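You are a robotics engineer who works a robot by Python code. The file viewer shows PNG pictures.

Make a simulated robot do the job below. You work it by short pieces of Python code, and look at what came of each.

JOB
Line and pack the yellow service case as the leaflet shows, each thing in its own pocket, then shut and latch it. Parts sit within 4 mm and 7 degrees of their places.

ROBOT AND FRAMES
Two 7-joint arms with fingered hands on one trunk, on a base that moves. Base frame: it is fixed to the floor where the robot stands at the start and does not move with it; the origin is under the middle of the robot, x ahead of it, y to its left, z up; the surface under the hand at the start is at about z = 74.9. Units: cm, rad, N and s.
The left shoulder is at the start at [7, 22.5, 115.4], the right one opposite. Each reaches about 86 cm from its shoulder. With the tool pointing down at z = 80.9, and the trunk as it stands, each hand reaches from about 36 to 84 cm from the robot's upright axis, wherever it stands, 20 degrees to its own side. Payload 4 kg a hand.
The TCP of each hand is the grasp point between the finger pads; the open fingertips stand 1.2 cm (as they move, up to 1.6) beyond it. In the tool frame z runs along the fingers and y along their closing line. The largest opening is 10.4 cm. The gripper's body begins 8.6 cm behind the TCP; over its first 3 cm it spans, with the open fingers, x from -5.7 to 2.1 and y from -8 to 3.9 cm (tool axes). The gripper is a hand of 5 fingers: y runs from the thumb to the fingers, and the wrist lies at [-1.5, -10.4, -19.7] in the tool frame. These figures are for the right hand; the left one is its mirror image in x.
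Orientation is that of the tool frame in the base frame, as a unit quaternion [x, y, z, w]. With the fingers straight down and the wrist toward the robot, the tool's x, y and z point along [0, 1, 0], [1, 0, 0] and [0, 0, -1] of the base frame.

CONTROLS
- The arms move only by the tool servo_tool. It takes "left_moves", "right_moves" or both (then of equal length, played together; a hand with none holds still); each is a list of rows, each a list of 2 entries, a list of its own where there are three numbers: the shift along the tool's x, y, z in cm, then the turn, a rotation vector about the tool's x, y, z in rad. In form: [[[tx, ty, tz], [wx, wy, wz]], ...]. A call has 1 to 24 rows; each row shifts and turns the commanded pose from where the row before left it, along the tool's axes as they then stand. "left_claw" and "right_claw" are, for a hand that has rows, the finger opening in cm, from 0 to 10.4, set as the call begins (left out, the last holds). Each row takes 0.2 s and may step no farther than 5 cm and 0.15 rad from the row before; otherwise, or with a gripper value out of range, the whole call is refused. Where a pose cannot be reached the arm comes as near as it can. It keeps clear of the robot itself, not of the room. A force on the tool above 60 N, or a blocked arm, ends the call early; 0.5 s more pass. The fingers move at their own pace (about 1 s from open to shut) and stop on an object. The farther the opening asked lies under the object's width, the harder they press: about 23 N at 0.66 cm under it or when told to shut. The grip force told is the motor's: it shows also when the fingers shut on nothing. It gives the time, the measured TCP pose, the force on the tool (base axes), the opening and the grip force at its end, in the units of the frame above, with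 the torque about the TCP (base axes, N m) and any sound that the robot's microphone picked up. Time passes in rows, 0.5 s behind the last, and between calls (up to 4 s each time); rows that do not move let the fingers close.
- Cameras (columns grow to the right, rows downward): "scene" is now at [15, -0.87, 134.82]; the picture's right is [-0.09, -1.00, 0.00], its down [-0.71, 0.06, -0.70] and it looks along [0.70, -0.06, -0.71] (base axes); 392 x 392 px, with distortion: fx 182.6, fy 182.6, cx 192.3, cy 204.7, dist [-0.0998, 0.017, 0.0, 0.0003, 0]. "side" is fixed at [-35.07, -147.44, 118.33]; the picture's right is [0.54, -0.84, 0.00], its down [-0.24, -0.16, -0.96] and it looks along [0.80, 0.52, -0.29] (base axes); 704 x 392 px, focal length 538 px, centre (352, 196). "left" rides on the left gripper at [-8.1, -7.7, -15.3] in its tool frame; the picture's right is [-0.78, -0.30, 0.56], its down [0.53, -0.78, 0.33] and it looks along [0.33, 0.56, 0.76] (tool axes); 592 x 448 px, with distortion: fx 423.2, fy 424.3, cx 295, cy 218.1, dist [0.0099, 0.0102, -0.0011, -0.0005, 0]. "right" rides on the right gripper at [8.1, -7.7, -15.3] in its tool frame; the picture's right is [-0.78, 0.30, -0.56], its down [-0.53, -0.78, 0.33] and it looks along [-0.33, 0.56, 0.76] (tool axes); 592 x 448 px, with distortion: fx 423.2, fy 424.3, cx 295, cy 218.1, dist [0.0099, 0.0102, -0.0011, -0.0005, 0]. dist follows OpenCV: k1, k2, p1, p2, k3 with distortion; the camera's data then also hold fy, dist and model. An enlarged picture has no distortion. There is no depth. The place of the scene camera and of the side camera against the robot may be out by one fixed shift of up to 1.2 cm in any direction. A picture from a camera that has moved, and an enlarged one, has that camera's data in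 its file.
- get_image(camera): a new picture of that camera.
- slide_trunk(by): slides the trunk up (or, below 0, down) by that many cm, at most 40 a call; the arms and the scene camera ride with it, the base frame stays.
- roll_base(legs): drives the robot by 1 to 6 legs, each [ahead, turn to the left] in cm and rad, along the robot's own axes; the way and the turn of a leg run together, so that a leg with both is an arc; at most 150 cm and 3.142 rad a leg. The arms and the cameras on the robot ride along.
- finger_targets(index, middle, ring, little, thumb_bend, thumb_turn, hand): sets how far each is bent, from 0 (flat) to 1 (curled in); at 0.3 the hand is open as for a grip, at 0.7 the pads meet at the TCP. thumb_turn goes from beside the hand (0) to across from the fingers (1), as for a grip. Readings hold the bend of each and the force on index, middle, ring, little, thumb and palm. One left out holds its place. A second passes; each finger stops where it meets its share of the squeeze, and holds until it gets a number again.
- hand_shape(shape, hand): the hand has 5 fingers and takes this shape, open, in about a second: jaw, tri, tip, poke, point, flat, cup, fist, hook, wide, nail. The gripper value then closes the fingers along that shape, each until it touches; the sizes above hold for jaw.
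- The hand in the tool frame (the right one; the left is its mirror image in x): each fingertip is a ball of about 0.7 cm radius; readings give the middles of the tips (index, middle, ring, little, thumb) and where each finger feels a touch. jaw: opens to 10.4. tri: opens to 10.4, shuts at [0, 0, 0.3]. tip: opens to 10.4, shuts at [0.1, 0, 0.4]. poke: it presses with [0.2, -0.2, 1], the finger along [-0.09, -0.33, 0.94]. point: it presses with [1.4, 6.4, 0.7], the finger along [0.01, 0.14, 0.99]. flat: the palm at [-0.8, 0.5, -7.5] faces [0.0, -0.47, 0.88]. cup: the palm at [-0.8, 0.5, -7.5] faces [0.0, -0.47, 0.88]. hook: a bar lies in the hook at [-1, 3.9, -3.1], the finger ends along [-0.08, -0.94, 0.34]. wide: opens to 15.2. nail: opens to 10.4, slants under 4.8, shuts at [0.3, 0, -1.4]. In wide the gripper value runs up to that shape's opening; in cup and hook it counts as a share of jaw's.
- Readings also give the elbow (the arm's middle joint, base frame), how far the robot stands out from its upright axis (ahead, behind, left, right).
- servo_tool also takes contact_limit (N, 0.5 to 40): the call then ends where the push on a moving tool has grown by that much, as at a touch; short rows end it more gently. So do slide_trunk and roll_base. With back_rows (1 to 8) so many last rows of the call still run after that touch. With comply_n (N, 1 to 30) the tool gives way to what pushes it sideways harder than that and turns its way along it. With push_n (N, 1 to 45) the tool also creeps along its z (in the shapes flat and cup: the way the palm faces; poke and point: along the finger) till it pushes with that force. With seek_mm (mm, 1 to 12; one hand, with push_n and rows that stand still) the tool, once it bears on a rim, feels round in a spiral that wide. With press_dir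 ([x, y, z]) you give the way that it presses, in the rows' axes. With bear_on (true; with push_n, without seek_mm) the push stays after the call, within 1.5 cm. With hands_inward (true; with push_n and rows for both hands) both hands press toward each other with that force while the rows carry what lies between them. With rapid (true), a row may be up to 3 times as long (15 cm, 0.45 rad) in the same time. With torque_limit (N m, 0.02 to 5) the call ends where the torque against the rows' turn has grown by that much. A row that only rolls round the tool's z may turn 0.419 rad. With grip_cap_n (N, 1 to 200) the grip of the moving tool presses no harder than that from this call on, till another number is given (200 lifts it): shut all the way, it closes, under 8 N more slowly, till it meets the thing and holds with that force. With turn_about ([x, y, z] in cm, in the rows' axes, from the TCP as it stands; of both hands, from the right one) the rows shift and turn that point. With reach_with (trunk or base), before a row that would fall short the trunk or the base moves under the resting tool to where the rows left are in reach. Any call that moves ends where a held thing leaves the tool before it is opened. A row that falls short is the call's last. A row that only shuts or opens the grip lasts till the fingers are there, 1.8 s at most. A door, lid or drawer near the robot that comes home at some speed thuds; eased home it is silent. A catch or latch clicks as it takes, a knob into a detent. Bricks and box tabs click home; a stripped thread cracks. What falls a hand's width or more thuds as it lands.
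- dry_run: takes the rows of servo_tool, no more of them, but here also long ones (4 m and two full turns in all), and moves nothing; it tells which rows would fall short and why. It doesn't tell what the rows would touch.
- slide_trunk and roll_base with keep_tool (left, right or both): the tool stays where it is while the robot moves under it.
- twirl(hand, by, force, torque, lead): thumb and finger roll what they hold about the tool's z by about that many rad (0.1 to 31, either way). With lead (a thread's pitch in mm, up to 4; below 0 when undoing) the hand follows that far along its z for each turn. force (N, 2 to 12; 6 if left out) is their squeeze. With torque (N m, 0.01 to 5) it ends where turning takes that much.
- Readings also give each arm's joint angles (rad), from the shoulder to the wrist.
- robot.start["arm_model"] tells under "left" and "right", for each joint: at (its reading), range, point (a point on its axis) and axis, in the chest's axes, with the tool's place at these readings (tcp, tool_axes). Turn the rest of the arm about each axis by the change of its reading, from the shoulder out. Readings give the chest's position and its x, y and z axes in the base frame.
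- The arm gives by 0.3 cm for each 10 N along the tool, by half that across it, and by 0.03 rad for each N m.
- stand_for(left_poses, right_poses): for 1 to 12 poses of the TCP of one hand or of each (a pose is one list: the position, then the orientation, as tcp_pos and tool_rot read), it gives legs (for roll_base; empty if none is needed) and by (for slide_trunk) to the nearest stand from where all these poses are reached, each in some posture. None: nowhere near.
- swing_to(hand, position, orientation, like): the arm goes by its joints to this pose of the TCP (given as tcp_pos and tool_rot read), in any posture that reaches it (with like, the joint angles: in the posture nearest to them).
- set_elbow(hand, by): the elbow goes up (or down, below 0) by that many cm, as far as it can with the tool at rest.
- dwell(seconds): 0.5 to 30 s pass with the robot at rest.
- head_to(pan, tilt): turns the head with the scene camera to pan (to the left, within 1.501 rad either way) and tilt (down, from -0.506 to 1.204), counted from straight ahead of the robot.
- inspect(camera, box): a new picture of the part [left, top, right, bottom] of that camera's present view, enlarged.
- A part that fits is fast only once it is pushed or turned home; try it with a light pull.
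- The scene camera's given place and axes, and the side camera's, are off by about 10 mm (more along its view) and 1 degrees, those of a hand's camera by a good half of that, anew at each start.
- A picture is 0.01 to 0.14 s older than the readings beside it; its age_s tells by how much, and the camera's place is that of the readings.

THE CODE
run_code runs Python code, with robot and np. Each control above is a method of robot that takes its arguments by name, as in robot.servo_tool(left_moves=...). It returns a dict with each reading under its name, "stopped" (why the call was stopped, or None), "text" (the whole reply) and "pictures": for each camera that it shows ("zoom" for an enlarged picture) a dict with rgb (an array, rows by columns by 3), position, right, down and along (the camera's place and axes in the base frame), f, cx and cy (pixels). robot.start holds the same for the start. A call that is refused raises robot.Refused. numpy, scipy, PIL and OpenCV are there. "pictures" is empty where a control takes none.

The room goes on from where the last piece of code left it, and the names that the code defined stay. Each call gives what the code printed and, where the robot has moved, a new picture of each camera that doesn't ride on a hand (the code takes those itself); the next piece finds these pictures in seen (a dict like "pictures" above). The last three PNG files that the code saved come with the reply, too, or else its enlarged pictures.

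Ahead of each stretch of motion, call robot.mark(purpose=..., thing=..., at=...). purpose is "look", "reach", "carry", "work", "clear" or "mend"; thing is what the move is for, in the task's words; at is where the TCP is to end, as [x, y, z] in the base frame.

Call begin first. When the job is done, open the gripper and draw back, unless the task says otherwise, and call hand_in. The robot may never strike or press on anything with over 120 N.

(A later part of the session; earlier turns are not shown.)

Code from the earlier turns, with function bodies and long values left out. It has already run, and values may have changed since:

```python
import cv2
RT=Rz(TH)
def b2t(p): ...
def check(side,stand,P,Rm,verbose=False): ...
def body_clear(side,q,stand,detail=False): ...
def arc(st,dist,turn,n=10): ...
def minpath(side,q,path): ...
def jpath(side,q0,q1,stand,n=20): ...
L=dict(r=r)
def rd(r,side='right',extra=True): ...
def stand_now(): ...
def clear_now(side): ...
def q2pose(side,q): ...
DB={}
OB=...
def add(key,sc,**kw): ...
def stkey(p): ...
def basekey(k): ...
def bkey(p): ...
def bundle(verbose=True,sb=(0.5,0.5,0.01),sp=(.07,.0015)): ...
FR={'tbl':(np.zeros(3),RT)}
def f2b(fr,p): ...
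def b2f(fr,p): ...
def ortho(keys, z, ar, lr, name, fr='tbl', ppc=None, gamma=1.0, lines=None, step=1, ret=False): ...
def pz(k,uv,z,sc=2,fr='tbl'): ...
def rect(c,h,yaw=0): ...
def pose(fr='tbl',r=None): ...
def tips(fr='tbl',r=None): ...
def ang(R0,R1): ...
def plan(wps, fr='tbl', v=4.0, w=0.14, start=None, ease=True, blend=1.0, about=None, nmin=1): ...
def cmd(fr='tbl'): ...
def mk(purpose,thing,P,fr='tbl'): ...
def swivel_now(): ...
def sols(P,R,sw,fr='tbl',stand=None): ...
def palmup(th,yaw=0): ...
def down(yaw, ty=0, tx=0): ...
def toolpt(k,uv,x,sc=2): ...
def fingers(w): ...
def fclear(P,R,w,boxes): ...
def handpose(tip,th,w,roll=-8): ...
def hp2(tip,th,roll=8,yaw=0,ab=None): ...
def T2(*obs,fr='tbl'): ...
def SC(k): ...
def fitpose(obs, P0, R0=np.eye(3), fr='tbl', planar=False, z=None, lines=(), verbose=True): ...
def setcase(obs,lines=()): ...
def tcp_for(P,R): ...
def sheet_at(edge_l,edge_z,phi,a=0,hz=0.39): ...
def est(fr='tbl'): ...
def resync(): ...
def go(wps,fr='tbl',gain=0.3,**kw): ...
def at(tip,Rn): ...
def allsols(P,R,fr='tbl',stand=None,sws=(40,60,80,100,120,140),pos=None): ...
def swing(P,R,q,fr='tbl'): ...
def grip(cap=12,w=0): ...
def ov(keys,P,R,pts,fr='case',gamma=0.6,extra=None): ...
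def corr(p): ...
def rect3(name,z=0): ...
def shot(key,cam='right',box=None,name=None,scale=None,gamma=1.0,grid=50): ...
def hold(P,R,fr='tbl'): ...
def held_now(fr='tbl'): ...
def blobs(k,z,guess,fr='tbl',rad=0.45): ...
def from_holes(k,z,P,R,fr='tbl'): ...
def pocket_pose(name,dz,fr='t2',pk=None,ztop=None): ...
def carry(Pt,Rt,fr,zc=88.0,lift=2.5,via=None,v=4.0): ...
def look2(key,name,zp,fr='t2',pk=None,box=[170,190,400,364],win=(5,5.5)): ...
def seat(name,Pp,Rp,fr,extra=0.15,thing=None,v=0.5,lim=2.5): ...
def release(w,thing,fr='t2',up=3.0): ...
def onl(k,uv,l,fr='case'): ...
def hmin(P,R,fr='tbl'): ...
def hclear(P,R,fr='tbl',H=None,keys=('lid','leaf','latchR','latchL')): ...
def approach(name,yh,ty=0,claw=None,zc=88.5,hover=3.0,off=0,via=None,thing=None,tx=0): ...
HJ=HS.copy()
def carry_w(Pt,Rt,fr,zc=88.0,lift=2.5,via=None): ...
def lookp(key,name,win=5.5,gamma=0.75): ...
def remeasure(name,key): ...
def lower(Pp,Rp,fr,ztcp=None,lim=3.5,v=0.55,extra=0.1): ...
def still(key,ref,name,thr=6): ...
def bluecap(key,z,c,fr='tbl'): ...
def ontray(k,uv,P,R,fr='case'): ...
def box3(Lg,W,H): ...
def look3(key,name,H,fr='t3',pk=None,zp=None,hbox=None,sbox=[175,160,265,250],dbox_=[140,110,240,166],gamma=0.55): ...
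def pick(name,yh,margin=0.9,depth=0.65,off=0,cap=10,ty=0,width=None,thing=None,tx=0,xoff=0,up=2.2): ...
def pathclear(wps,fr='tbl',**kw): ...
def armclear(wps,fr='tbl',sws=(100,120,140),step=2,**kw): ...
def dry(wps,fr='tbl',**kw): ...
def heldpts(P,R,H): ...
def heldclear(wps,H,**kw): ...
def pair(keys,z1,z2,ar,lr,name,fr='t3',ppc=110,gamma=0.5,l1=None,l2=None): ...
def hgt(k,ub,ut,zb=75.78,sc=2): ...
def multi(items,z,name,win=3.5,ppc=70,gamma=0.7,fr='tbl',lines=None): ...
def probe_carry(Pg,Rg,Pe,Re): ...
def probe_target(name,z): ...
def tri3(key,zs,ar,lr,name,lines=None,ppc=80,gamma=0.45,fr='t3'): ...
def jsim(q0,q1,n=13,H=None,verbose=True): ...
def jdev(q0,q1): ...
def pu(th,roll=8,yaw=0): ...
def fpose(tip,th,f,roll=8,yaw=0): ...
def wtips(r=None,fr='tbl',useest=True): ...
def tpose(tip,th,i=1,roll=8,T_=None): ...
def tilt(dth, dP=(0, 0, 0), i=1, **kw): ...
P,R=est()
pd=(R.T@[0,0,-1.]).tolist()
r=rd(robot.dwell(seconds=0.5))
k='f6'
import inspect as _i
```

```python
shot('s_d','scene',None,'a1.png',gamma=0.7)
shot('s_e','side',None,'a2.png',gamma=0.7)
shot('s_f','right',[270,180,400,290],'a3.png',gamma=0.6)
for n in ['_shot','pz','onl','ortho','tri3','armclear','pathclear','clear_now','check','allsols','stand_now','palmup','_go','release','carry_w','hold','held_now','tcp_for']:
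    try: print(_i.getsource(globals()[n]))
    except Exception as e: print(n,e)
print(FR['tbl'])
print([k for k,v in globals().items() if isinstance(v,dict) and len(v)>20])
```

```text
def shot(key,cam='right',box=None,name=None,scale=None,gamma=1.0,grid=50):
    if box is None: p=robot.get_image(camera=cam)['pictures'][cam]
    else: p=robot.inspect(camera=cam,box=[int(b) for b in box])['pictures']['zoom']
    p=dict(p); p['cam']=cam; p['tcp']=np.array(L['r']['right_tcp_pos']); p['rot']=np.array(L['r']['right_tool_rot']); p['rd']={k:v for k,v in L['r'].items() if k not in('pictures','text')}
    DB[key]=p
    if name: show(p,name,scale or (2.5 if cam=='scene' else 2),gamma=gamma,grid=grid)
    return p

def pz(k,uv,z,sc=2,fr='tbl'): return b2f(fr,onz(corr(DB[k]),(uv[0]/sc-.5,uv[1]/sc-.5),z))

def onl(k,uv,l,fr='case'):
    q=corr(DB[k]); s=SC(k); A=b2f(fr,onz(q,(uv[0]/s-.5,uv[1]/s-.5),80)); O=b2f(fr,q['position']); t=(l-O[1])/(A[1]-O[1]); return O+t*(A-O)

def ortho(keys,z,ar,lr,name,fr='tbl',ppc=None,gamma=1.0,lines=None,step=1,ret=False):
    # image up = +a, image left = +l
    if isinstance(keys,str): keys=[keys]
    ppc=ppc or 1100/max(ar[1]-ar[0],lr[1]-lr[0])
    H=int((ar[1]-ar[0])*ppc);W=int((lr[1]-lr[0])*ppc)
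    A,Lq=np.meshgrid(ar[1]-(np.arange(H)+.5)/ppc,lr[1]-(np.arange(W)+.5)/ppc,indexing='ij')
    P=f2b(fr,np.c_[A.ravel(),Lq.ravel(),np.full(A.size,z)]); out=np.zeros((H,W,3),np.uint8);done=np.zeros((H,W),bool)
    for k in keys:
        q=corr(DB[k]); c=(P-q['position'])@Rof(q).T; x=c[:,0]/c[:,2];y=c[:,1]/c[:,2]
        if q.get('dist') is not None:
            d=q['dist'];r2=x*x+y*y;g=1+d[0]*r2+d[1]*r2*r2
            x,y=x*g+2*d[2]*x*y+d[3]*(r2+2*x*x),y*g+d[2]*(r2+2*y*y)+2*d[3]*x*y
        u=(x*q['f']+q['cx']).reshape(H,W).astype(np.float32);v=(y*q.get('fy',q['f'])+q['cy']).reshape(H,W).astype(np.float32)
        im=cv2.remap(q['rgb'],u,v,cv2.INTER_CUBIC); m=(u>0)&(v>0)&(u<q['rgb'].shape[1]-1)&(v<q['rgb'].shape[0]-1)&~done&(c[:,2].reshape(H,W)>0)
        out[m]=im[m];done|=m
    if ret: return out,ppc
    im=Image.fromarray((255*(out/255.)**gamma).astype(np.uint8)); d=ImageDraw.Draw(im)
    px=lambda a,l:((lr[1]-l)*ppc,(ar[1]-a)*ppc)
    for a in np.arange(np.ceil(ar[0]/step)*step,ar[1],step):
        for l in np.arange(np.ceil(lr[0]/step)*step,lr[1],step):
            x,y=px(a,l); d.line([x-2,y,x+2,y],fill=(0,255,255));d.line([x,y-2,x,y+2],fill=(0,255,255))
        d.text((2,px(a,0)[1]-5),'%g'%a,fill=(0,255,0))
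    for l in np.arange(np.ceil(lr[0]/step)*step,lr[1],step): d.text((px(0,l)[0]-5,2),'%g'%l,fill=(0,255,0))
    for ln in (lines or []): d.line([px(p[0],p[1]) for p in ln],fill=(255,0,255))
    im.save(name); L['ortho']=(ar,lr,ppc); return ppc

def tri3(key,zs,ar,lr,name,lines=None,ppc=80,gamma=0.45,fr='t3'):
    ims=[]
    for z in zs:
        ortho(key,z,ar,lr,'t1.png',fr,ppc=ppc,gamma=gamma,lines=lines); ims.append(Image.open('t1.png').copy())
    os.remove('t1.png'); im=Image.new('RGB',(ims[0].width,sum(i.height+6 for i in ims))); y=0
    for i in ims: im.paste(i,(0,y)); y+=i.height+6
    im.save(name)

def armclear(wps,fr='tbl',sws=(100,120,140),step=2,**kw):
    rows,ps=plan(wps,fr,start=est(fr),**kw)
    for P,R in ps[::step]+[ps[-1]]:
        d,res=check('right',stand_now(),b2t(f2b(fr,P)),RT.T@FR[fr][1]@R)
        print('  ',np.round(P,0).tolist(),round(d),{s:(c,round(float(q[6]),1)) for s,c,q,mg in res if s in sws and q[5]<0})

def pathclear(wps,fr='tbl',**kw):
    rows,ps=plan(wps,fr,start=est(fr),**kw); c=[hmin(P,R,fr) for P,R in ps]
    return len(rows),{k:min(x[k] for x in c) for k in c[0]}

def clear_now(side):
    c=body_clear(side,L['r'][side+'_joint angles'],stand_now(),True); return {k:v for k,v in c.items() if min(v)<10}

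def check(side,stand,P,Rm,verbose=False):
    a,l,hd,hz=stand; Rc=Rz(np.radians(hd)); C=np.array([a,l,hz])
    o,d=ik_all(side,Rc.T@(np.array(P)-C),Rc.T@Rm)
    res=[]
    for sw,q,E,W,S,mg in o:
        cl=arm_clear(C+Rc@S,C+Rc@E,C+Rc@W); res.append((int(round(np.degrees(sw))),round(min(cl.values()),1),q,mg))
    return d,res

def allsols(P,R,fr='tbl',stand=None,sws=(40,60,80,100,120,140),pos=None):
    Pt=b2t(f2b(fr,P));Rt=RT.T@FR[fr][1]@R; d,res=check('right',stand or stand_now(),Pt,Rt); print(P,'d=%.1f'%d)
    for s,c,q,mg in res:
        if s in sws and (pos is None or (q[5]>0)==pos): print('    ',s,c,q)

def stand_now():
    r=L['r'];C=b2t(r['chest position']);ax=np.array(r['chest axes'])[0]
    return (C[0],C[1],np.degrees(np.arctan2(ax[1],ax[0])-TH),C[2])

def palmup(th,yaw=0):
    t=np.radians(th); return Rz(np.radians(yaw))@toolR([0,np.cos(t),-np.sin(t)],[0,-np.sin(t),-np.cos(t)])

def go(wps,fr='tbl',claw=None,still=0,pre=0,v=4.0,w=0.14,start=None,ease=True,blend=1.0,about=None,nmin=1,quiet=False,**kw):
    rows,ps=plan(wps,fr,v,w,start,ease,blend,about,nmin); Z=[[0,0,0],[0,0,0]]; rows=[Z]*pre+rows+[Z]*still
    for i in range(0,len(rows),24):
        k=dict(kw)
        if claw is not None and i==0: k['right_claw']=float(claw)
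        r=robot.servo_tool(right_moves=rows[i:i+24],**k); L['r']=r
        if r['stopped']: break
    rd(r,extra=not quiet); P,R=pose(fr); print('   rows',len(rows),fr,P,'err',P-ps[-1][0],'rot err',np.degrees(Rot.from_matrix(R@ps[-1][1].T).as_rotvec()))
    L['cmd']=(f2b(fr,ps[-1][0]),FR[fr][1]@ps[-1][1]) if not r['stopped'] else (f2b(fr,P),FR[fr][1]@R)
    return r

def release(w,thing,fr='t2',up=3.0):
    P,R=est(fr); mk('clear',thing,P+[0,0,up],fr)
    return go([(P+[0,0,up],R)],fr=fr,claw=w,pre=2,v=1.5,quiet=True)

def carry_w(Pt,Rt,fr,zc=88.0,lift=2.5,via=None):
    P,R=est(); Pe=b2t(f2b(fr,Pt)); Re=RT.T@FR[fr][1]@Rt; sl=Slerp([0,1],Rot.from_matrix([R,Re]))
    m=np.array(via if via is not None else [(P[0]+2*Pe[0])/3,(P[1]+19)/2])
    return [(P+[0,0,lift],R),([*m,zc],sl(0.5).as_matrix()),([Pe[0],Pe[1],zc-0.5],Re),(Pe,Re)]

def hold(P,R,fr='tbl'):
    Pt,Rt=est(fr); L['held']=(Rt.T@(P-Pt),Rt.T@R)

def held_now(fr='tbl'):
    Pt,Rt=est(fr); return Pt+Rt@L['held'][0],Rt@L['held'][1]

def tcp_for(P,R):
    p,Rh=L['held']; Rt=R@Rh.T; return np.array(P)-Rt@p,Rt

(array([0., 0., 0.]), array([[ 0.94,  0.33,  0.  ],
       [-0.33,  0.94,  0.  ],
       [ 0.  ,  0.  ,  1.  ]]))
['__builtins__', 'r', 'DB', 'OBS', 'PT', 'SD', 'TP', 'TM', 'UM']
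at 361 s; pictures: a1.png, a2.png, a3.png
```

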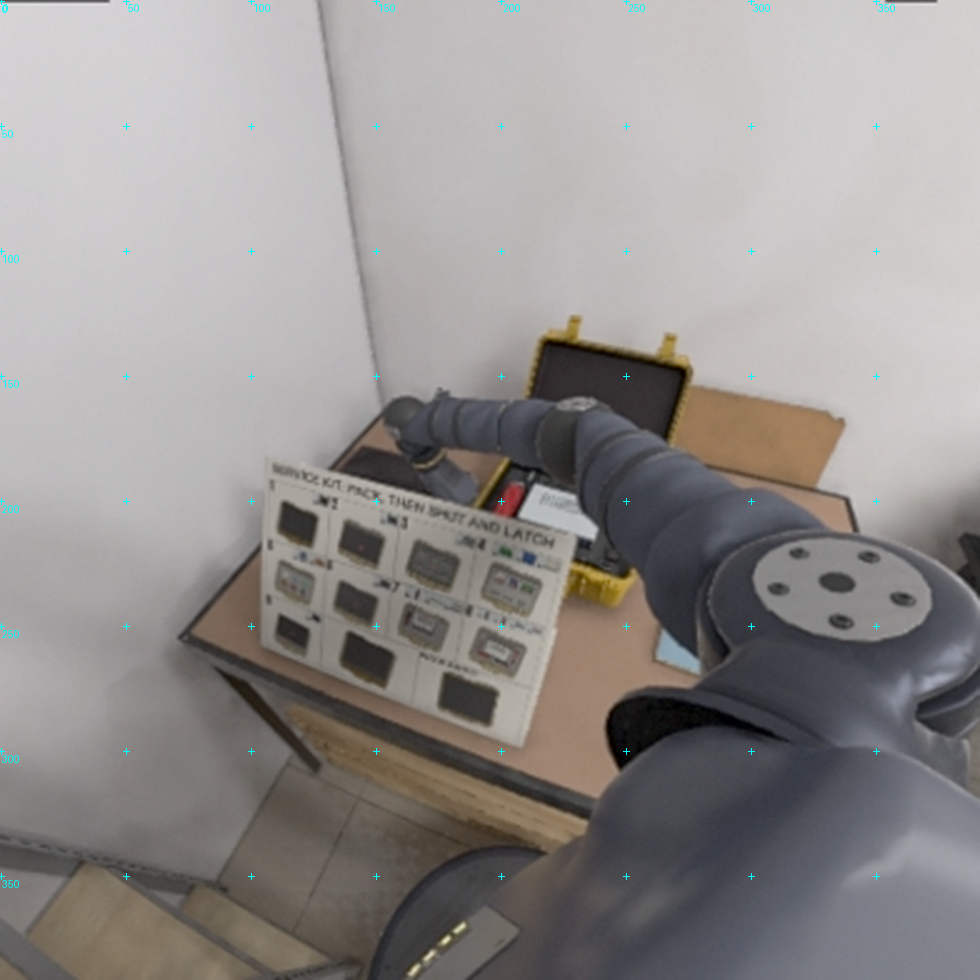

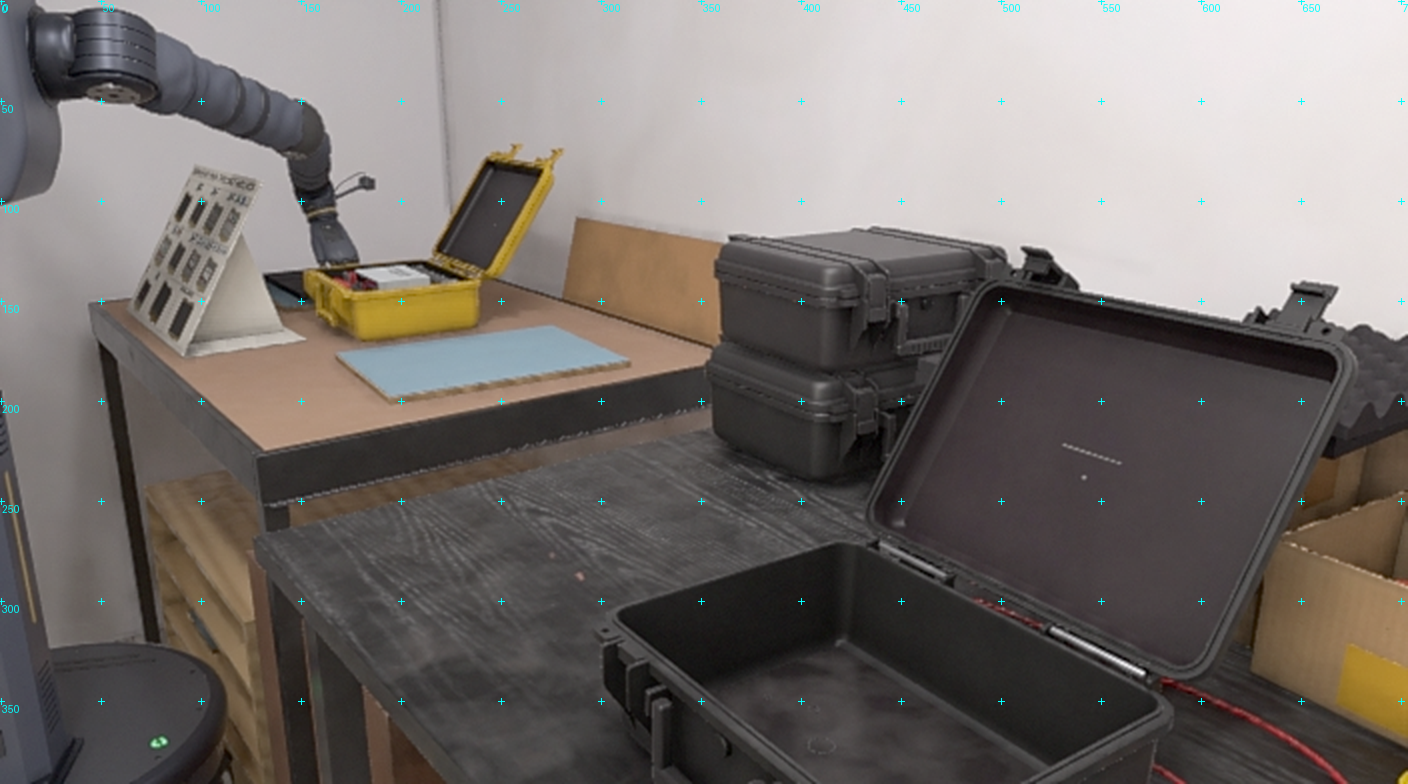

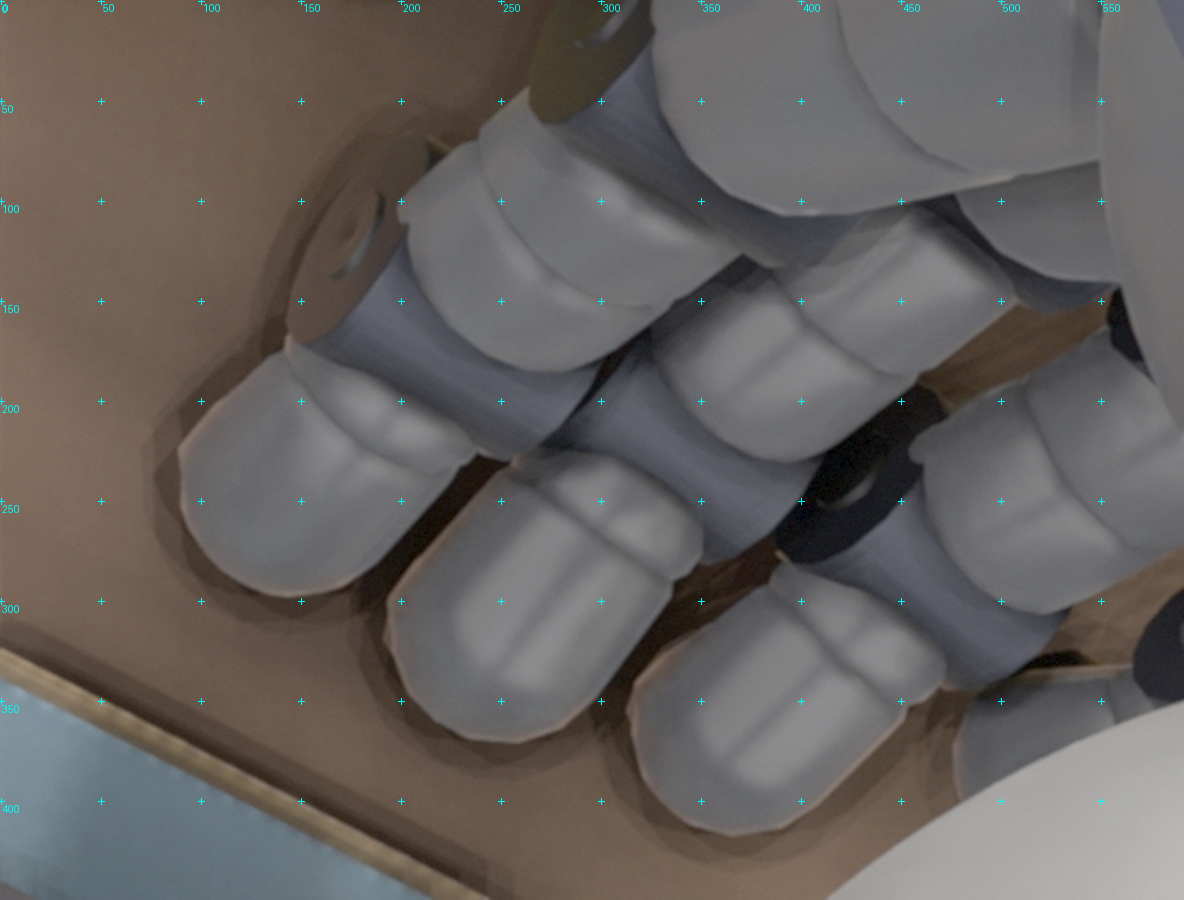

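```python
def hray(k,uv,sc):
    q=corr(DB[k]); O=b2t(q['position']); A=pz(k,uv,O[2]-10 if True else 0,sc); return O,(A-O)
for uv in [(345,170),(362,275),(380,380)]:
    O1,d1=hray('s_d',uv,2.5)
    for uv2 in [(445,130),(449,210)]:
        O2,d2=hray('s_e',uv2,2)
        t=np.linalg.solve(np.c_[d1[:2],-d2[:2]],(O2-O1)[:2]); print(uv,uv2,(O1+t[0]*d1)[:2])
for uv in [(290,765),(255,823),(220,880)]: print('floor',pz('s_d',uv,0,2.5))
for uv in [(178,638),(260,545),(340,458),(385,410),(850,497)]: print('table',pz('s_d',uv,74.9,2.5))
print('side table FL',pz('s_e',(89,303),74.9,2),pz('s_e',(258,457),74.9,2))
print(list(DB.keys()))
```

```text
(345, 170) (445, 130) [122.85  92.75]
(345, 170) (449, 210) [122.46  92.48]
(362, 275) (445, 130) [122.76  92.55]
(362, 275) (449, 210) [122.37  92.27]
(380, 380) (445, 130) [122.61  92.21]
(380, 380) (449, 210) [122.22  91.94]
floor [43.35 91.37  0.  ]
floor [27.07 91.35  0.  ]
floor [12.73 91.5   0.  ]
table [44.17 85.17 74.9 ]
table [65.26 85.47 74.9 ]
table [92.81 85.71 74.9 ]
table [113.63  85.96  74.9 ]
table [120.62 -22.93  74.9 ]
side table FL [44.33 85.86 74.9 ] [ 45.33 -24.79  74.9 ]
['r0', 'r0a', 'r0b', 'r0c', 'r0d', 'd0a', 'd0b', 'r1', 's3', 'r1a', 'r1b', 'r1c', 'r1d', 'r1e', 's3a', 's3b', 's3c', 'r2', 's4', 'r2a', 'r2b', 's4a', 's4b', 's4c', 'r2c', 'zs', 'zm', 'S2mat', 'S2stack', 'S2case', 'S2leaf', 'zd', 'zdm', 'zd2', 'zd3', 'r3', 'r3a', 'r3b', 'd3', 'r3c', 'r3d', 's5h', 'r4', 's6', 'r4a', 'r4b', 'r5', 'r6', 'r7', 's7', 'r7a', 'r8', 'd8', 'r8a', 's8', 'r9a', 'd9', 's9', 'r10', 'd10', 's10', 's11', 'r11', 'r12', 'd12', 's12', 'r13', 'd13', 's13', 'r14', 'd14', 's14', 'r15', 's15', 'r15a', 'r15b', 'r15c', 's16', 'r17', 'r17a', 'r17b', 'd17', 'r18', 'r19', 'd19', 's19', 'r20', 'd20', 's20', 'r21', 's21', 'r22', 'r23', 'r24',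 'r25', 'r25f', 'r26', 'g1', 'g2', 'g3', 'lidS', 'lidD', 'lidD0', 'g4', 'b1', 'b1z', 'b1d', 'b2', 'b2s', 'b3', 'b4', 'b4d', 'b5', 'b5s', 'b6', 'b7', 'b8', 'w1', 'w1s', 'w2', 'w3', 'w5', 'w6', 'w7', 'o1a', 'o1s', 'o1b', 'o1c', 'o1d', 'o1e', 'o1f', 'o2a', 'o2b', 'o2c', 'lf1', 'lf2', 'o2d', 'o2f', 'ra', 'rb', 'rc', 'rd', 'rf', 'st1', 'lfA', 'lfB', 'h1', 'u1', 'u2', 'u3', 'u3d', 'u4', 'u5', 'u5d', 'u5s', 'u6', 'u6d', 'u7', 'u7d', 'u7s', 'u8', 'u8d', 'u8s', 'u9', 'u9s', 'u9d', 'm1', 'm1d', 'c1', 'c2', 'c3', 'c4', 'c4s', 'c4d', 'c5', 'c5s', 'c5d', 'c6', 'c6d', 'c7', 'c7d', 'c8', 'c8d', 'k1', 'k1d', 'k2', 'k3', 'k4', 'k4s', 'k4d', 'k5', 'k6', 'k7', 'k7s', 'k7d', 'k8', 'k8s', 'k8d', 'k9', 'k9s', 'k9d', 'p1', 'p1d', 'p2', 'p3', 'p3d', 'p4', 'p5', 'p5s', 'p5d', 'p6', 'p7', 'p7s', 'p8', 'p8s', 'p8d', 'p9', 'm2', 'm2d', 'ur1', 'ur1d', 'ur2', 'ur2d', 'ur3', 'ur3s', 'ur3d', 'ur4', 'ur4s', 'ur5', 'ur5s', 'ur6', 'ur7', 'ur7s', 'uk1', 'uk1d', 'uk2', 'uk2d', 'uk3', 'uk3s', 'uk3d', 'uk5', 'uk5s', 'uk7', 'uk7s', 'uk8', 'pk1', 'pk1d', 'pk2', 'pk2d', 'pk3', 'pk3d', 'pk4', 'pk4s', 'pk4d', 'pk5', 'pk6', 'pk6s', 'pk6d', 'pk7', 'pk7s', 'pk8', 'pk8s', 'pk9', 'pr1', 'pr1d', 'pr2', 'pr2d', 'pr4', 'pr4d', 'pr5', 'pr5d', 'pr6', 'pr6d', 'pr6e', 'pr7', 'pr7d', 'pr7b', 'pr8', 'pr8d', 'pr9', 'pr9d', 'pr10', 'pr9e', 'pr11', 'f0d', 'f0s', 'lf9', 'lf9b', 'f1', 'f1d', 'f2', 'f2d', 'f3', 'f3b', 'f4', 'f4b', 'f5', 'f5b', 'f5c', 'f6', 'f6b', 'f6d', 'f6e', 's_a', 's_b', 's_c', 's_d', 's_e', 's_f']
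at 361 s; pictures: none, as the robot has not moved
```

```python
print(stand_now(), swivel_now(), clear_now('right'))
print(HJ); print({k:(np.round(v[0],1),np.round(v[-1],1)) for k,v in OB.items()})
def tipm(i,y):
    x=[0.61,-1.09,-2.69,-4.23][i]
    z=[0.36,0.40,0.0,np.interp(y,[1,2.2,3.47,5.71],[-1.2,-1.15,-1.21,-1.84])][i]
    return np.array([x,y,z])
for th in (30,36,42,48):
  for ro in (-4,8,18,28):
    R=pu(th,ro,0); lift=0 if th>=42 else 3.5
    P=np.array([84.0,65.5,77.05+lift])-R@tipm(2,2.5)
    d,res=check('right',stand_now(),P,R)
    print(th,ro,np.round(P,1),'d %.1f'%d,{s:(c,round(float(q[5]),2),round(float(q[6]),2)) for s,c,q,mg in res if s in (80,100,120) and q[5]>0})
print(robot.start['arm_model']['right'] if False else [j['range'] for j in robot.start['arm_model']['right']['joints']] if 'joints' in robot.start['arm_model']['right'] else robot.start['arm_model']['right'])
```

```text
(19.56824342089257, 18.37297878463627, 66.4059309642561, 119.6) (90.75779457447064, 60.81263577335053) {'leaf': (3.9, 14.4), 'table': (20.7, 0.6), 'case': (14.6, -1.1), 'stack': (12.7, -3.9)}
[[  0.6   5.9   0.3   1. ]
 [ -4.3   5.7  -1.9   1. ]
 [ -2.    6.    0.2   1. ]
 [  0.   -6.    0.2   1. ]
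 [  0.   -6.   -4.    1.3]
 [ -1.8  -2.  -10.    5. ]
 [ -1.8   3.5  -6.    3.6]
 [  8.1  -7.7 -15.3   3. ]
 [ -1.5  -6.5 -14.5   4.2]]
{'leaf': (array([56.4, 50.1, 88.1]), array([ 0.5, 21.3, 15.3])), 'shelf': (array([-37.5,  69.5, 100. ]), array([ 50,  20, 100])), 'lid': (array([104.6,  32.7,  92.3]), array([ 1.6, 14.3, 11.5])), 'wall': (array([ 50,  98, 100]), array([200,  10, 100])), 'table': (array([82.3, 30. , 71. ]), array([37. , 54.5,  4. ])), 'case': (array([85.3, 33.9, 79. ]), array([12. , 14.2,  4.5])), 'stack': (array([84, 66, 79]), array([10.5, 13.5,  4. ])), 'latchR': (array([112.2,  23.3, 103.2]), array([1.2, 1.6, 2.6])), 'latchL': (array([113.3,  40.9, 103.2]), array([1.2, 1.6, 2.6]))}
30 -4 [86.7 66.9 82.6] d 61.4 {80: (4.0, 1.03, -0.62), 100: (6.6, 0.91, -0.64), 120: (8.7, 0.8, -0.73)}
30 8 [86.7 66.4 82.9] d 58.4 {80: (4.5, 0.97, -0.18), 100: (7.7, 0.8, -0.14), 120: (10.4, 0.64, -0.18)}
30 18 [86.6 66.  83.1] d 56.6 {80: (4.4, 0.99, 0.16), 100: (7.9, 0.82, 0.26), 120: (9.8, 0.63, 0.31)}
30 28 [86.4 65.7 83.3] d 55.5 {80: (3.8, 1.06, 0.45), 100: (7.0, 0.9, 0.6), 120: (7.3, 0.72, 0.72)}
36 -4 [86.7 67.1 82.5] d 62.6 {80: (4.3, 1.13, -0.63), 100: (6.3, 1.03, -0.65), 120: (8.1, 0.94, -0.71)}
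36 8 [86.7 66.7 82.8] d 59.7 {80: (4.2, 1.07, -0.2), 100: (7.4, 0.92, -0.17), 120: (10.0, 0.77, -0.21)}
36 18 [86.6 66.3 83.1] d 57.9 {80: (3.9, 1.09, 0.11), 100: (7.6, 0.93, 0.19), 120: (9.7, 0.76, 0.22)}
36 28 [86.4 65.9 83.3] d 56.9 {80: (3.3, 1.15, 0.38), 100: (7.0, 1.0, 0.5), 120: (7.4, 0.82, 0.58)}
42 -4 [86.7 67.3 78.8] d 64.9 {}
42 8 [86.7 66.9 79.2] d 62.1 {80: (2.6, 1.1, -0.3), 100: (5.1, 0.99, -0.28), 120: (7.1, 0.89, -0.31)}
42 18 [86.6 66.6 79.5] d 60.5 {80: (2.3, 1.11, 0.03), 100: (5.4, 0.98, 0.08), 120: (7.2, 0.84, 0.1)}
42 28 [86.4 66.2 79.8] d 59.5 {80: (1.7, 1.16, 0.3), 100: (4.8, 1.03, 0.39), 120: (5.6, 0.88, 0.45)}
48 -4 [86.7 67.5 78.6] d 66.4 {}
48 8 [86.7 67.1 79. ] d 63.7 {}
48 18 [86.6 66.8 79.3] d 62.1 {80: (2.3, 1.19, -0.05), 100: (4.7, 1.08, -0.01), 120: (6.0, 0.97, -0.01)}
48 28 [86.4 66.5 79.7] d 61.1 {80: (1.6, 1.23, 0.21), 100: (3.9, 1.12, 0.28), 120: (4.8, 0.99, 0.32)}
{'at': [0.86917, 1.09589, -0.59446, 2.315, -2.13454, 1.65056, -2.22529], 'range': [[-1.15192, 2.96706], [-0.40143, 2.56563], [-2.56563, 2.56563], [0.03491, 2.51327], [-2.86234, 2.86234], [-2.00713, 2.00713], [-3.00197, 3.00197]], 'point': [[6.98, -15.49, 0.01], [6.98, -22.49, 0.01], [10.44, -31.3, -2.91], [20.34, -51.33, -9.1], [26.42, -44.45, -4.86], [35.63, -27.78, 4.18], [38.94, -27.78, -0.21]], 'axis': [[0.0, -1.0, 0.0001], [-0.6453, 0.0, -0.7639], [0.3493, -0.8894, -0.295], [-0.2014, -0.3787, 0.9033], [0.4366, 0.7908, 0.4289], [-0.6335, 0.6087, -0.4776], [0.6019, -0.0001, -0.7985]], 'slides': [False, False, False, False, False, False, False], 'tcp': [46.07, -26.28, -15.54], 'tool_axes': [[0.0001, 1.0, -0.0001], [1.0, -0.0001, 0.0001], [0.0001, -0.0001, -1.0]]}
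at 361 s; pictures: none, as the robot has not moved
```

```python
mk('mend','lid foam',est()[0])
r=rd(robot.finger_targets(middle=0.525,little=0.555,hand='right')); print(r['right_fingertips'],r['right_bend'])
T_=np.array(r['right_fingertips'])
for th,ro in [(72.7,8),(66,11),(58,17),(50,25),(47,28)]:
    R=pu(th,ro,-1); X=T_@R.T; print(th,ro,np.round(X[:4]-X[2],2).tolist())
```

```text
t 362.1 stop None | tcp [98.08 23.46 77.37] tbl [84.72 54.71 77.37] F [3.5, 3.3, 3.8] T [-0.05, 0.03, -0.16] w 6.77 gf 4.0
   q [1.168, 0.656, -1.457, 0.77, -1.901, 1.55, -0.169] elb [ 70.09  31.53 109.07] chest [24.59, 10.82, 119.59] ff [0.1, 4.0, 0.1, 0.1, 3.5, 0.0] clear {'leaf': (3.8, 14.5), 'table': (20.7, 0.6), 'case': (14.5, -1.1), 'stack': (12.7, -3.9)}
   right_touch [None, [-1.07, 4.64, -7.05], None, None, [-0.48, -4.81, 0.79]]
[[0.61, 3.24, 0.36], [-1.06, 3.26, 0.34], [-2.68, 3.35, -0.02], [-4.27, 2.93, -1.16], [-0.31, -4.97, 0.23]] [0.51, 0.51, 0.51, 0.55, 0.4, 1.0]
72.7 8 [[3.31, 0.02, 0.11], [1.66, 0.1, -0.1], [0.0, 0.0, 0.0], [-1.73, 0.16, 0.99]]
66 11 [[3.3, -0.06, 0.28], [1.66, 0.07, -0.0], [0.0, 0.0, 0.0], [-1.78, 0.08, 0.92]]
58 17 [[3.25, -0.28, 0.57], [1.65, -0.02, 0.16], [0.0, 0.0, 0.0], [-1.85, 0.06, 0.75]]
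50 25 [[3.13, -0.64, 0.87], [1.62, -0.19, 0.33], [0.0, 0.0, 0.0], [-1.92, 0.12, 0.55]]
47 28 [[3.07, -0.8, 0.96], [1.6, -0.26, 0.39], [0.0, 0.0, 0.0], [-1.94, 0.16, 0.48]]
at 362 s; pictures: scene, side
```

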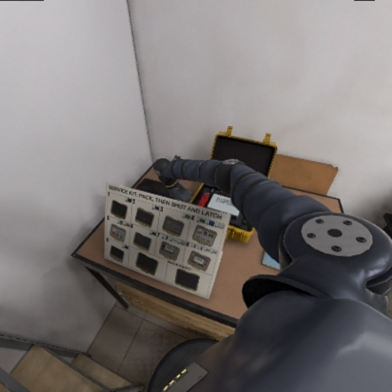

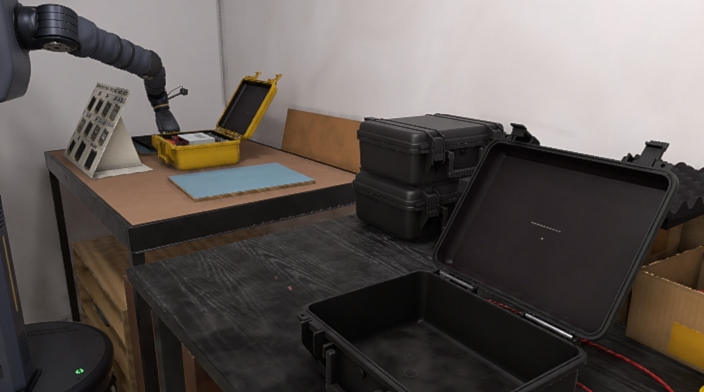

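```python
def tp(tip,th,ro,yaw,i=2,T_=None):
    T_=np.array(L['r']['right_fingertips']) if T_ is None else T_
    R=pu(th,ro,yaw); return np.array(tip,float)-R@T_[i],R
def chk(wps,sws=(80,100),**kw):
    rows,ps=plan(wps,'tbl',start=est(),**kw); T_=np.array(L['r']['right_fingertips'])
    for P,R in ps:
        d,res=check('right',stand_now(),P,R)
        back=np.array([[x,y,z] for x in (1,-1,-3) for y,z in ((4.8,-6.9),(5.3,-4.8),(4.1,-8.6),(3.9,-11.6))]); B=P+back@R.T
        cr=np.where(B[:,2]<83.5,B[:,1]-48.4,np.hypot(np.maximum(B[:,1]-48.4,0),B[:,2]-83.5)).min()
        print(np.round(P+R@T_[2],2),'d %.1f rim %.1f'%(d,cr),{s:(c,round(float(q[5]),2),round(float(q[6]),2)) for s,c,q,mg in res if s in sws and q[5]>0})
W1=[tp((82.7,52.6,77.1),72.5,11,-1),tp((85.1,54.0,77.1),70,18,0),tp((85.2,57.5,77.05),59,24,1.5),tp((85.2,61.5,77.05),49,27.5,2.5)]
chk(W1,v=[0.8,1.0,1.0,1.0],w=0.08,about=T_[2],blend=0.6)
print(dry(W1,v=[0.8,1.0,1.0,1.0],w=0.08,about=T_[2],blend=0.6))
```

```text
[81.88 51.74 76.19] d 60.7 rim -0.3 {80: (2.3, 1.62, -0.19), 100: (5.2, 1.49, -0.15)}
[82.08 51.95 76.41] d 60.7 rim -0.1 {80: (2.4, 1.62, -0.19), 100: (5.3, 1.49, -0.14)}
[82.5  52.38 76.86] d 60.9 rim 0.3 {80: (2.5, 1.62, -0.18), 100: (5.4, 1.5, -0.13)}
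[83.11 52.83 77.09] d 61.1 rim 0.8 {80: (2.6, 1.61, -0.17), 100: (5.4, 1.49, -0.12)}
[83.91 53.3  77.1 ] d 61.2 rim 1.1 {80: (2.5, 1.59, -0.15), 100: (5.3, 1.47, -0.1)}
[84.7  53.79 77.1 ] d 61.3 rim 1.5 {80: (2.5, 1.57, -0.13), 100: (5.3, 1.45, -0.08)}
[85.1  54.5  77.09] d 61.1 rim 1.9 {80: (2.5, 1.54, -0.1), 100: (5.4, 1.42, -0.04)}
[85.14 55.42 77.08] d 60.6 rim 2.5 {80: (2.6, 1.5, -0.05), 100: (5.6, 1.38, 0.02)}
[85.17 56.36 77.07] d 60.1 rim 3.1 {80: (2.6, 1.46, 0.0), 100: (5.7, 1.34, 0.07)}
[85.19 57.29 77.05] d 59.7 rim 3.7 {80: (2.5, 1.43, 0.05), 100: (5.8, 1.29, 0.13)}
[85.2  58.23 77.05] d 59.5 rim 4.1 {80: (2.5, 1.39, 0.09), 100: (5.9, 1.26, 0.16)}
[85.2  59.16 77.05] d 59.4 rim 4.5 {80: (2.5, 1.36, 0.11), 100: (5.9, 1.22, 0.19)}
[85.2  60.1  77.05] d 59.3 rim 4.8 {80: (2.4, 1.32, 0.14), 100: (5.9, 1.19, 0.22)}
[85.2  61.03 77.05] d 59.2 rim 5.1 {80: (2.4, 1.28, 0.17), 100: (5.8, 1.15, 0.26)}
[85.2  61.5  77.05] d 59.2 rim 5.2 {80: (2.3, 1.27, 0.18), 100: (5.8, 1.13, 0.27)}
14 every row is in reach

True
at 362 s; pictures: scene, side
```

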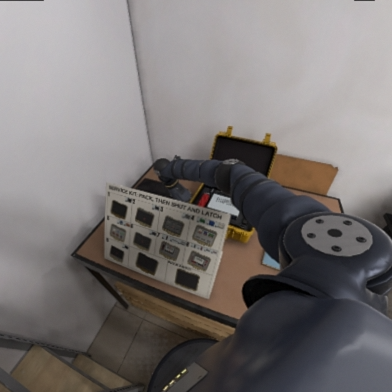

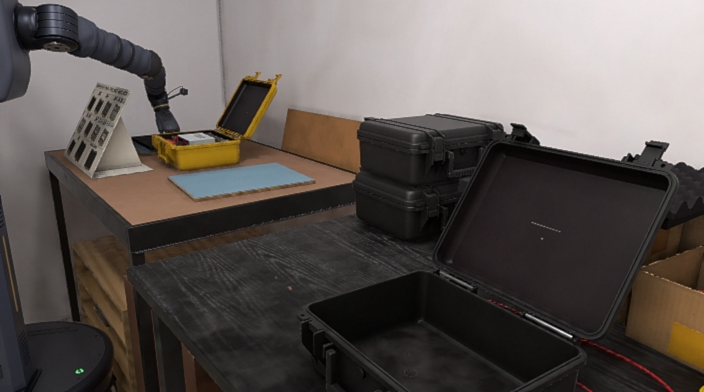

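```python
W1=[tp((82.7,52.75,77.25),72.5,11,-1),tp((85.1,54.2,77.2),70,18,0),tp((85.2,57.7,77.2),59,24,1.5),tp((85.2,61.7,77.2),49,27.5,2.5)]
mk('work','lid foam',W1[-1][0])
r=go(W1,v=[0.8,1.0,1.0,1.0],w=0.08,about=T_[2],blend=0.6,contact_limit=8)
print(wtips(useest=False),r['right_bend'],swivel_now())
shot('q1','right',None,'a1.png',gamma=0.7); shot('q1s','scene',[110,130,270,260],'a2.png',gamma=0.7); shot('q1d','side',[110,90,240,170],'a3.png',gamma=0.7)
```

```text
t 366.8 stop None | tcp [103.68  30.55  79.95] tbl [87.65 63.25 79.95] F [0.9, 0.6, -0.4] T [-0.02, 0.03, 0.03] w 6.62 gf 0.5
   q [1.173, 0.663, -1.463, 0.888, -2.119, 1.206, 0.208] elb [ 70.18  31.27 109.2 ] chest [24.52, 10.84, 119.43] ff [0.1, 0.0, 0.2, 0.1, 0.0, 0.0] clear {'leaf': (3.8, 12.9), 'table': (21.1, 2.1), 'case': (15.0, 6.7), 'stack': (13.1, -4.8)}
   rows 14 tbl [87.65 63.25 79.95] err [ 0.14 -0.28 -0.37] rot err [-0.62  0.22 -0.01]
[[88.45 60.84 77.82]
 [86.91 61.39 77.25]
 [85.25 61.53 76.92]
 [83.39 61.45 77.35]
 [87.37 67.21 82.86]] [0.51, 0.52, 0.51, 0.55, 0.4, 1.0] (89.90331583081986, 59.52043516093451)
at 367 s; pictures: scene, side, a1.png, a2.png, a3.png
```

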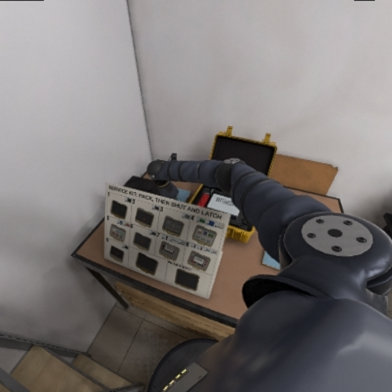

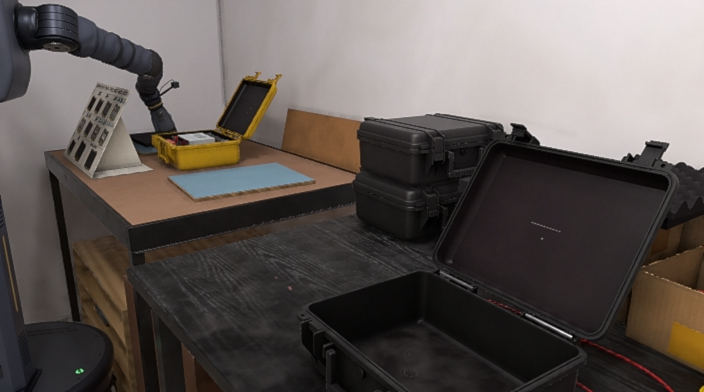

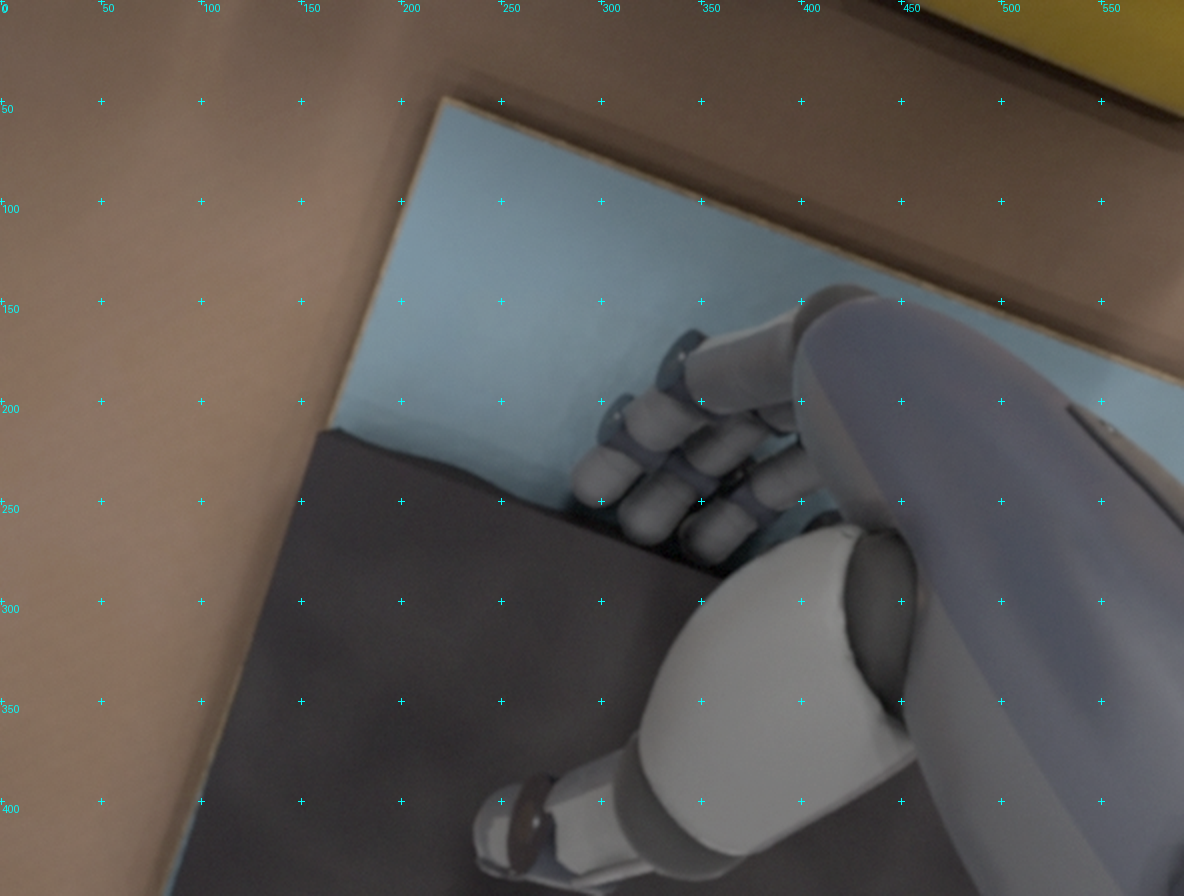

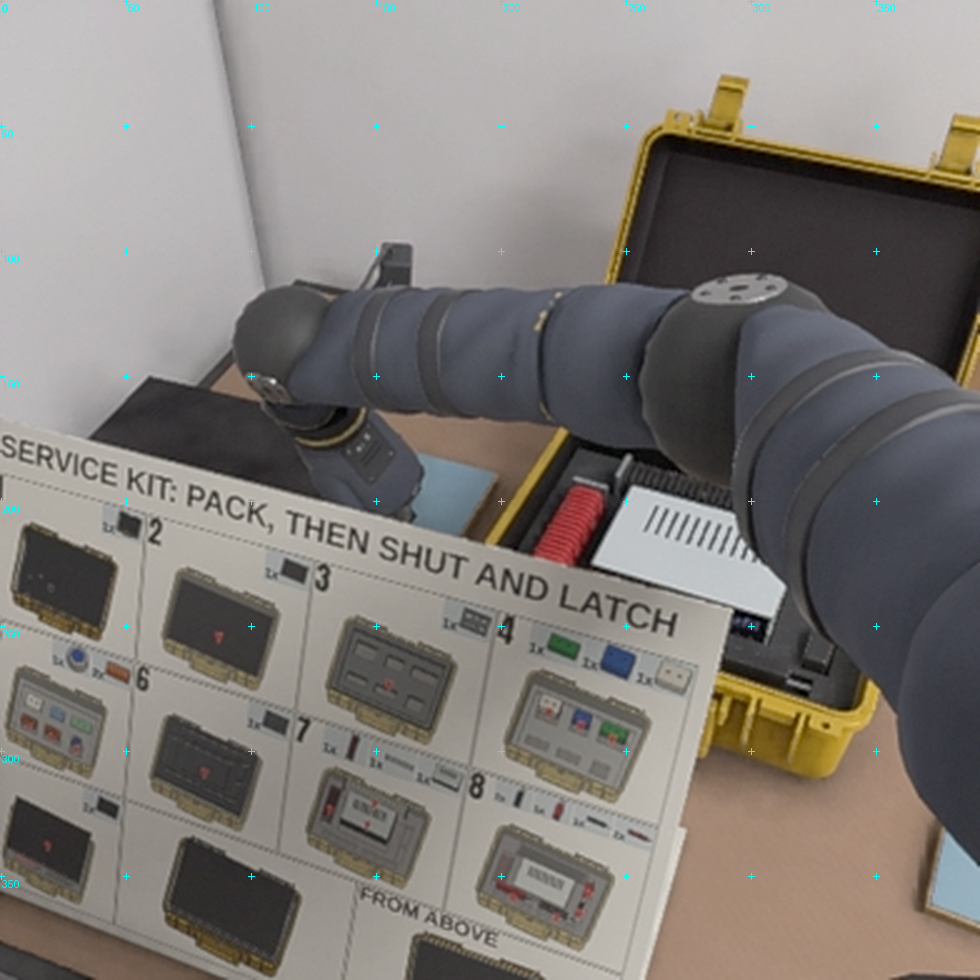

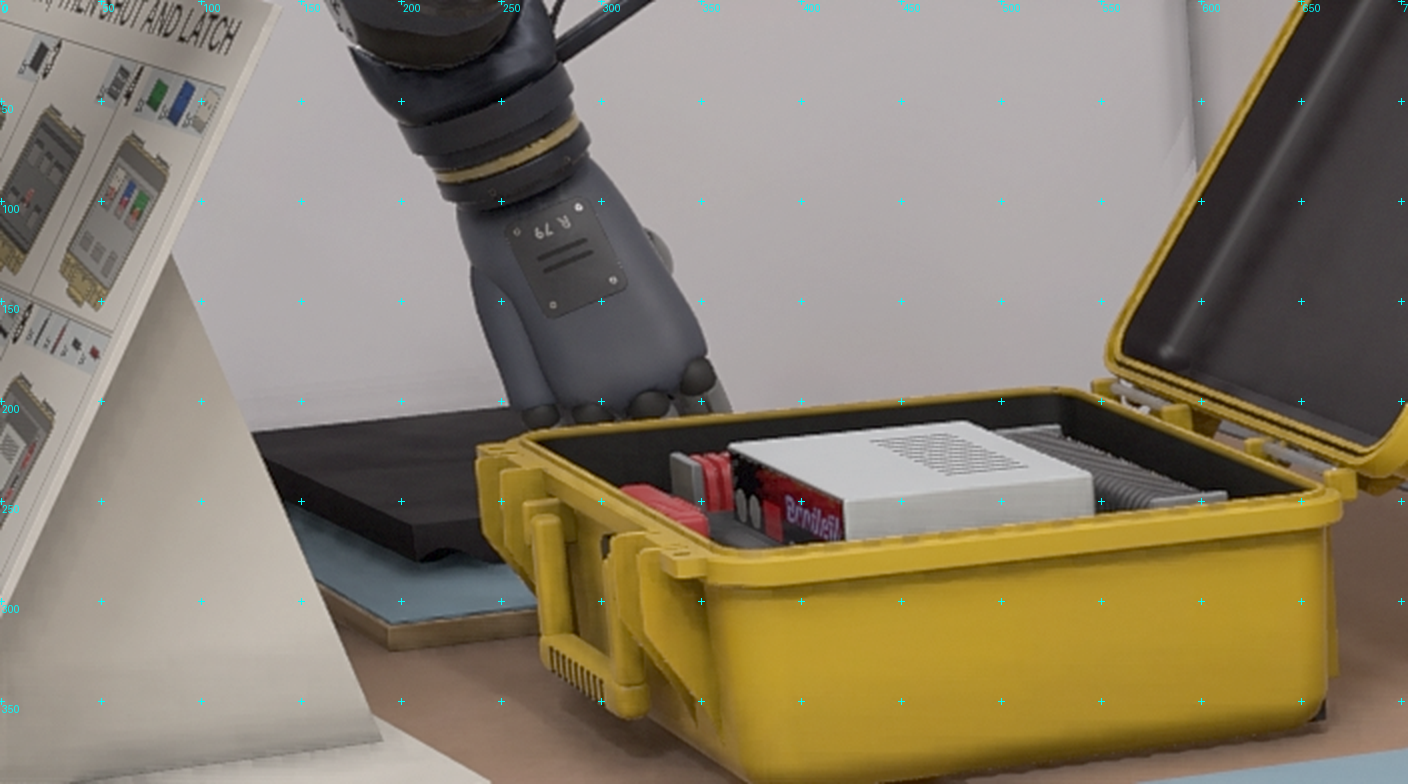

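```python
print(pz('q1s',(150,377),77.92,2.5), pz('q1',(318,433),77.92,2), pz('q1',(720,575),77.92,2),pz('q1',(170,893),77.92,2), wtips())
T_=np.array(L['r']['right_fingertips'])
W2=[tp((85.2,64.2,77.1),47,28,2.5),tp((85.2,67.2,77.1),47,28,2.5)]
print(dry(W2,v=[0.5,0.25],w=0.05,about=T_[2],blend=0.6))
mk('work','lid foam',tp((85.2,65.5,77.1),47,28,2.5)[0])
r=go(W2,v=[0.5,0.25],w=0.05,about=T_[2],blend=0.6,contact_limit=2.5)
print(wtips(useest=False),r['right_bend'],swivel_now())
shot('q2','right',None,'a1.png',gamma=0.7); shot('q2s','scene',[110,130,270,260],'a2.png',gamma=0.7); shot('q2d','side',[110,90,240,170],'a3.png',gamma=0.7)
```

```text
[94.85 88.01 77.92] [95.44 62.66 77.92] [84.77 62.34 77.92] [95.29 75.94 77.92] [[88.36 61.05 78.06]
 [86.82 61.61 77.5 ]
 [85.16 61.75 77.16]
 [83.3  61.66 77.58]
 [87.26 67.38 83.14]]
18 every row is in reach

True
t 371.0 stop stopped in row 18 (right hand): the force on the tool changed by as much as was asked; the commanded pose now lies on the row's line, as far along as the tool got | tcp [105.3   35.31  80.06] tbl [87.59 68.28 80.06] F [-0.2, -2.1, 0.3] T [-0.06, 0.0, 0.0] w 6.62 gf 0.8
   q [1.203, 0.457, -1.44, 0.55, -2.096, 1.124, 0.094] elb [ 65.96  36.75 108.92] chest [24.5, 10.81, 119.43] ff [0.0, 1.5, 0.3, 0.0, 0.1, 0.1] clear {'leaf': (2.2, 12.8), 'table': (21.0, 2.1), 'stack': (13.0, -4.8)}
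   right_touch [None, [-1.6, 2.82, 1.21], None, None, None]
   rows 18 tbl [87.59 68.28 80.06] err [ 0.02 -0.49 -0.16] rot err [-0.24  0.08  0.04]
[[88.4  65.96 77.84]
 [86.86 66.54 77.28]
 [85.24 66.6  76.86]
 [83.34 66.61 77.36]
 [87.31 72.11 83.13]] [0.51, 0.52, 0.51, 0.55, 0.4, 1.0] (86.9605929635204, 62.68418862416424)
at 371 s; pictures: scene, side, a1.png, a2.png, a3.png
```

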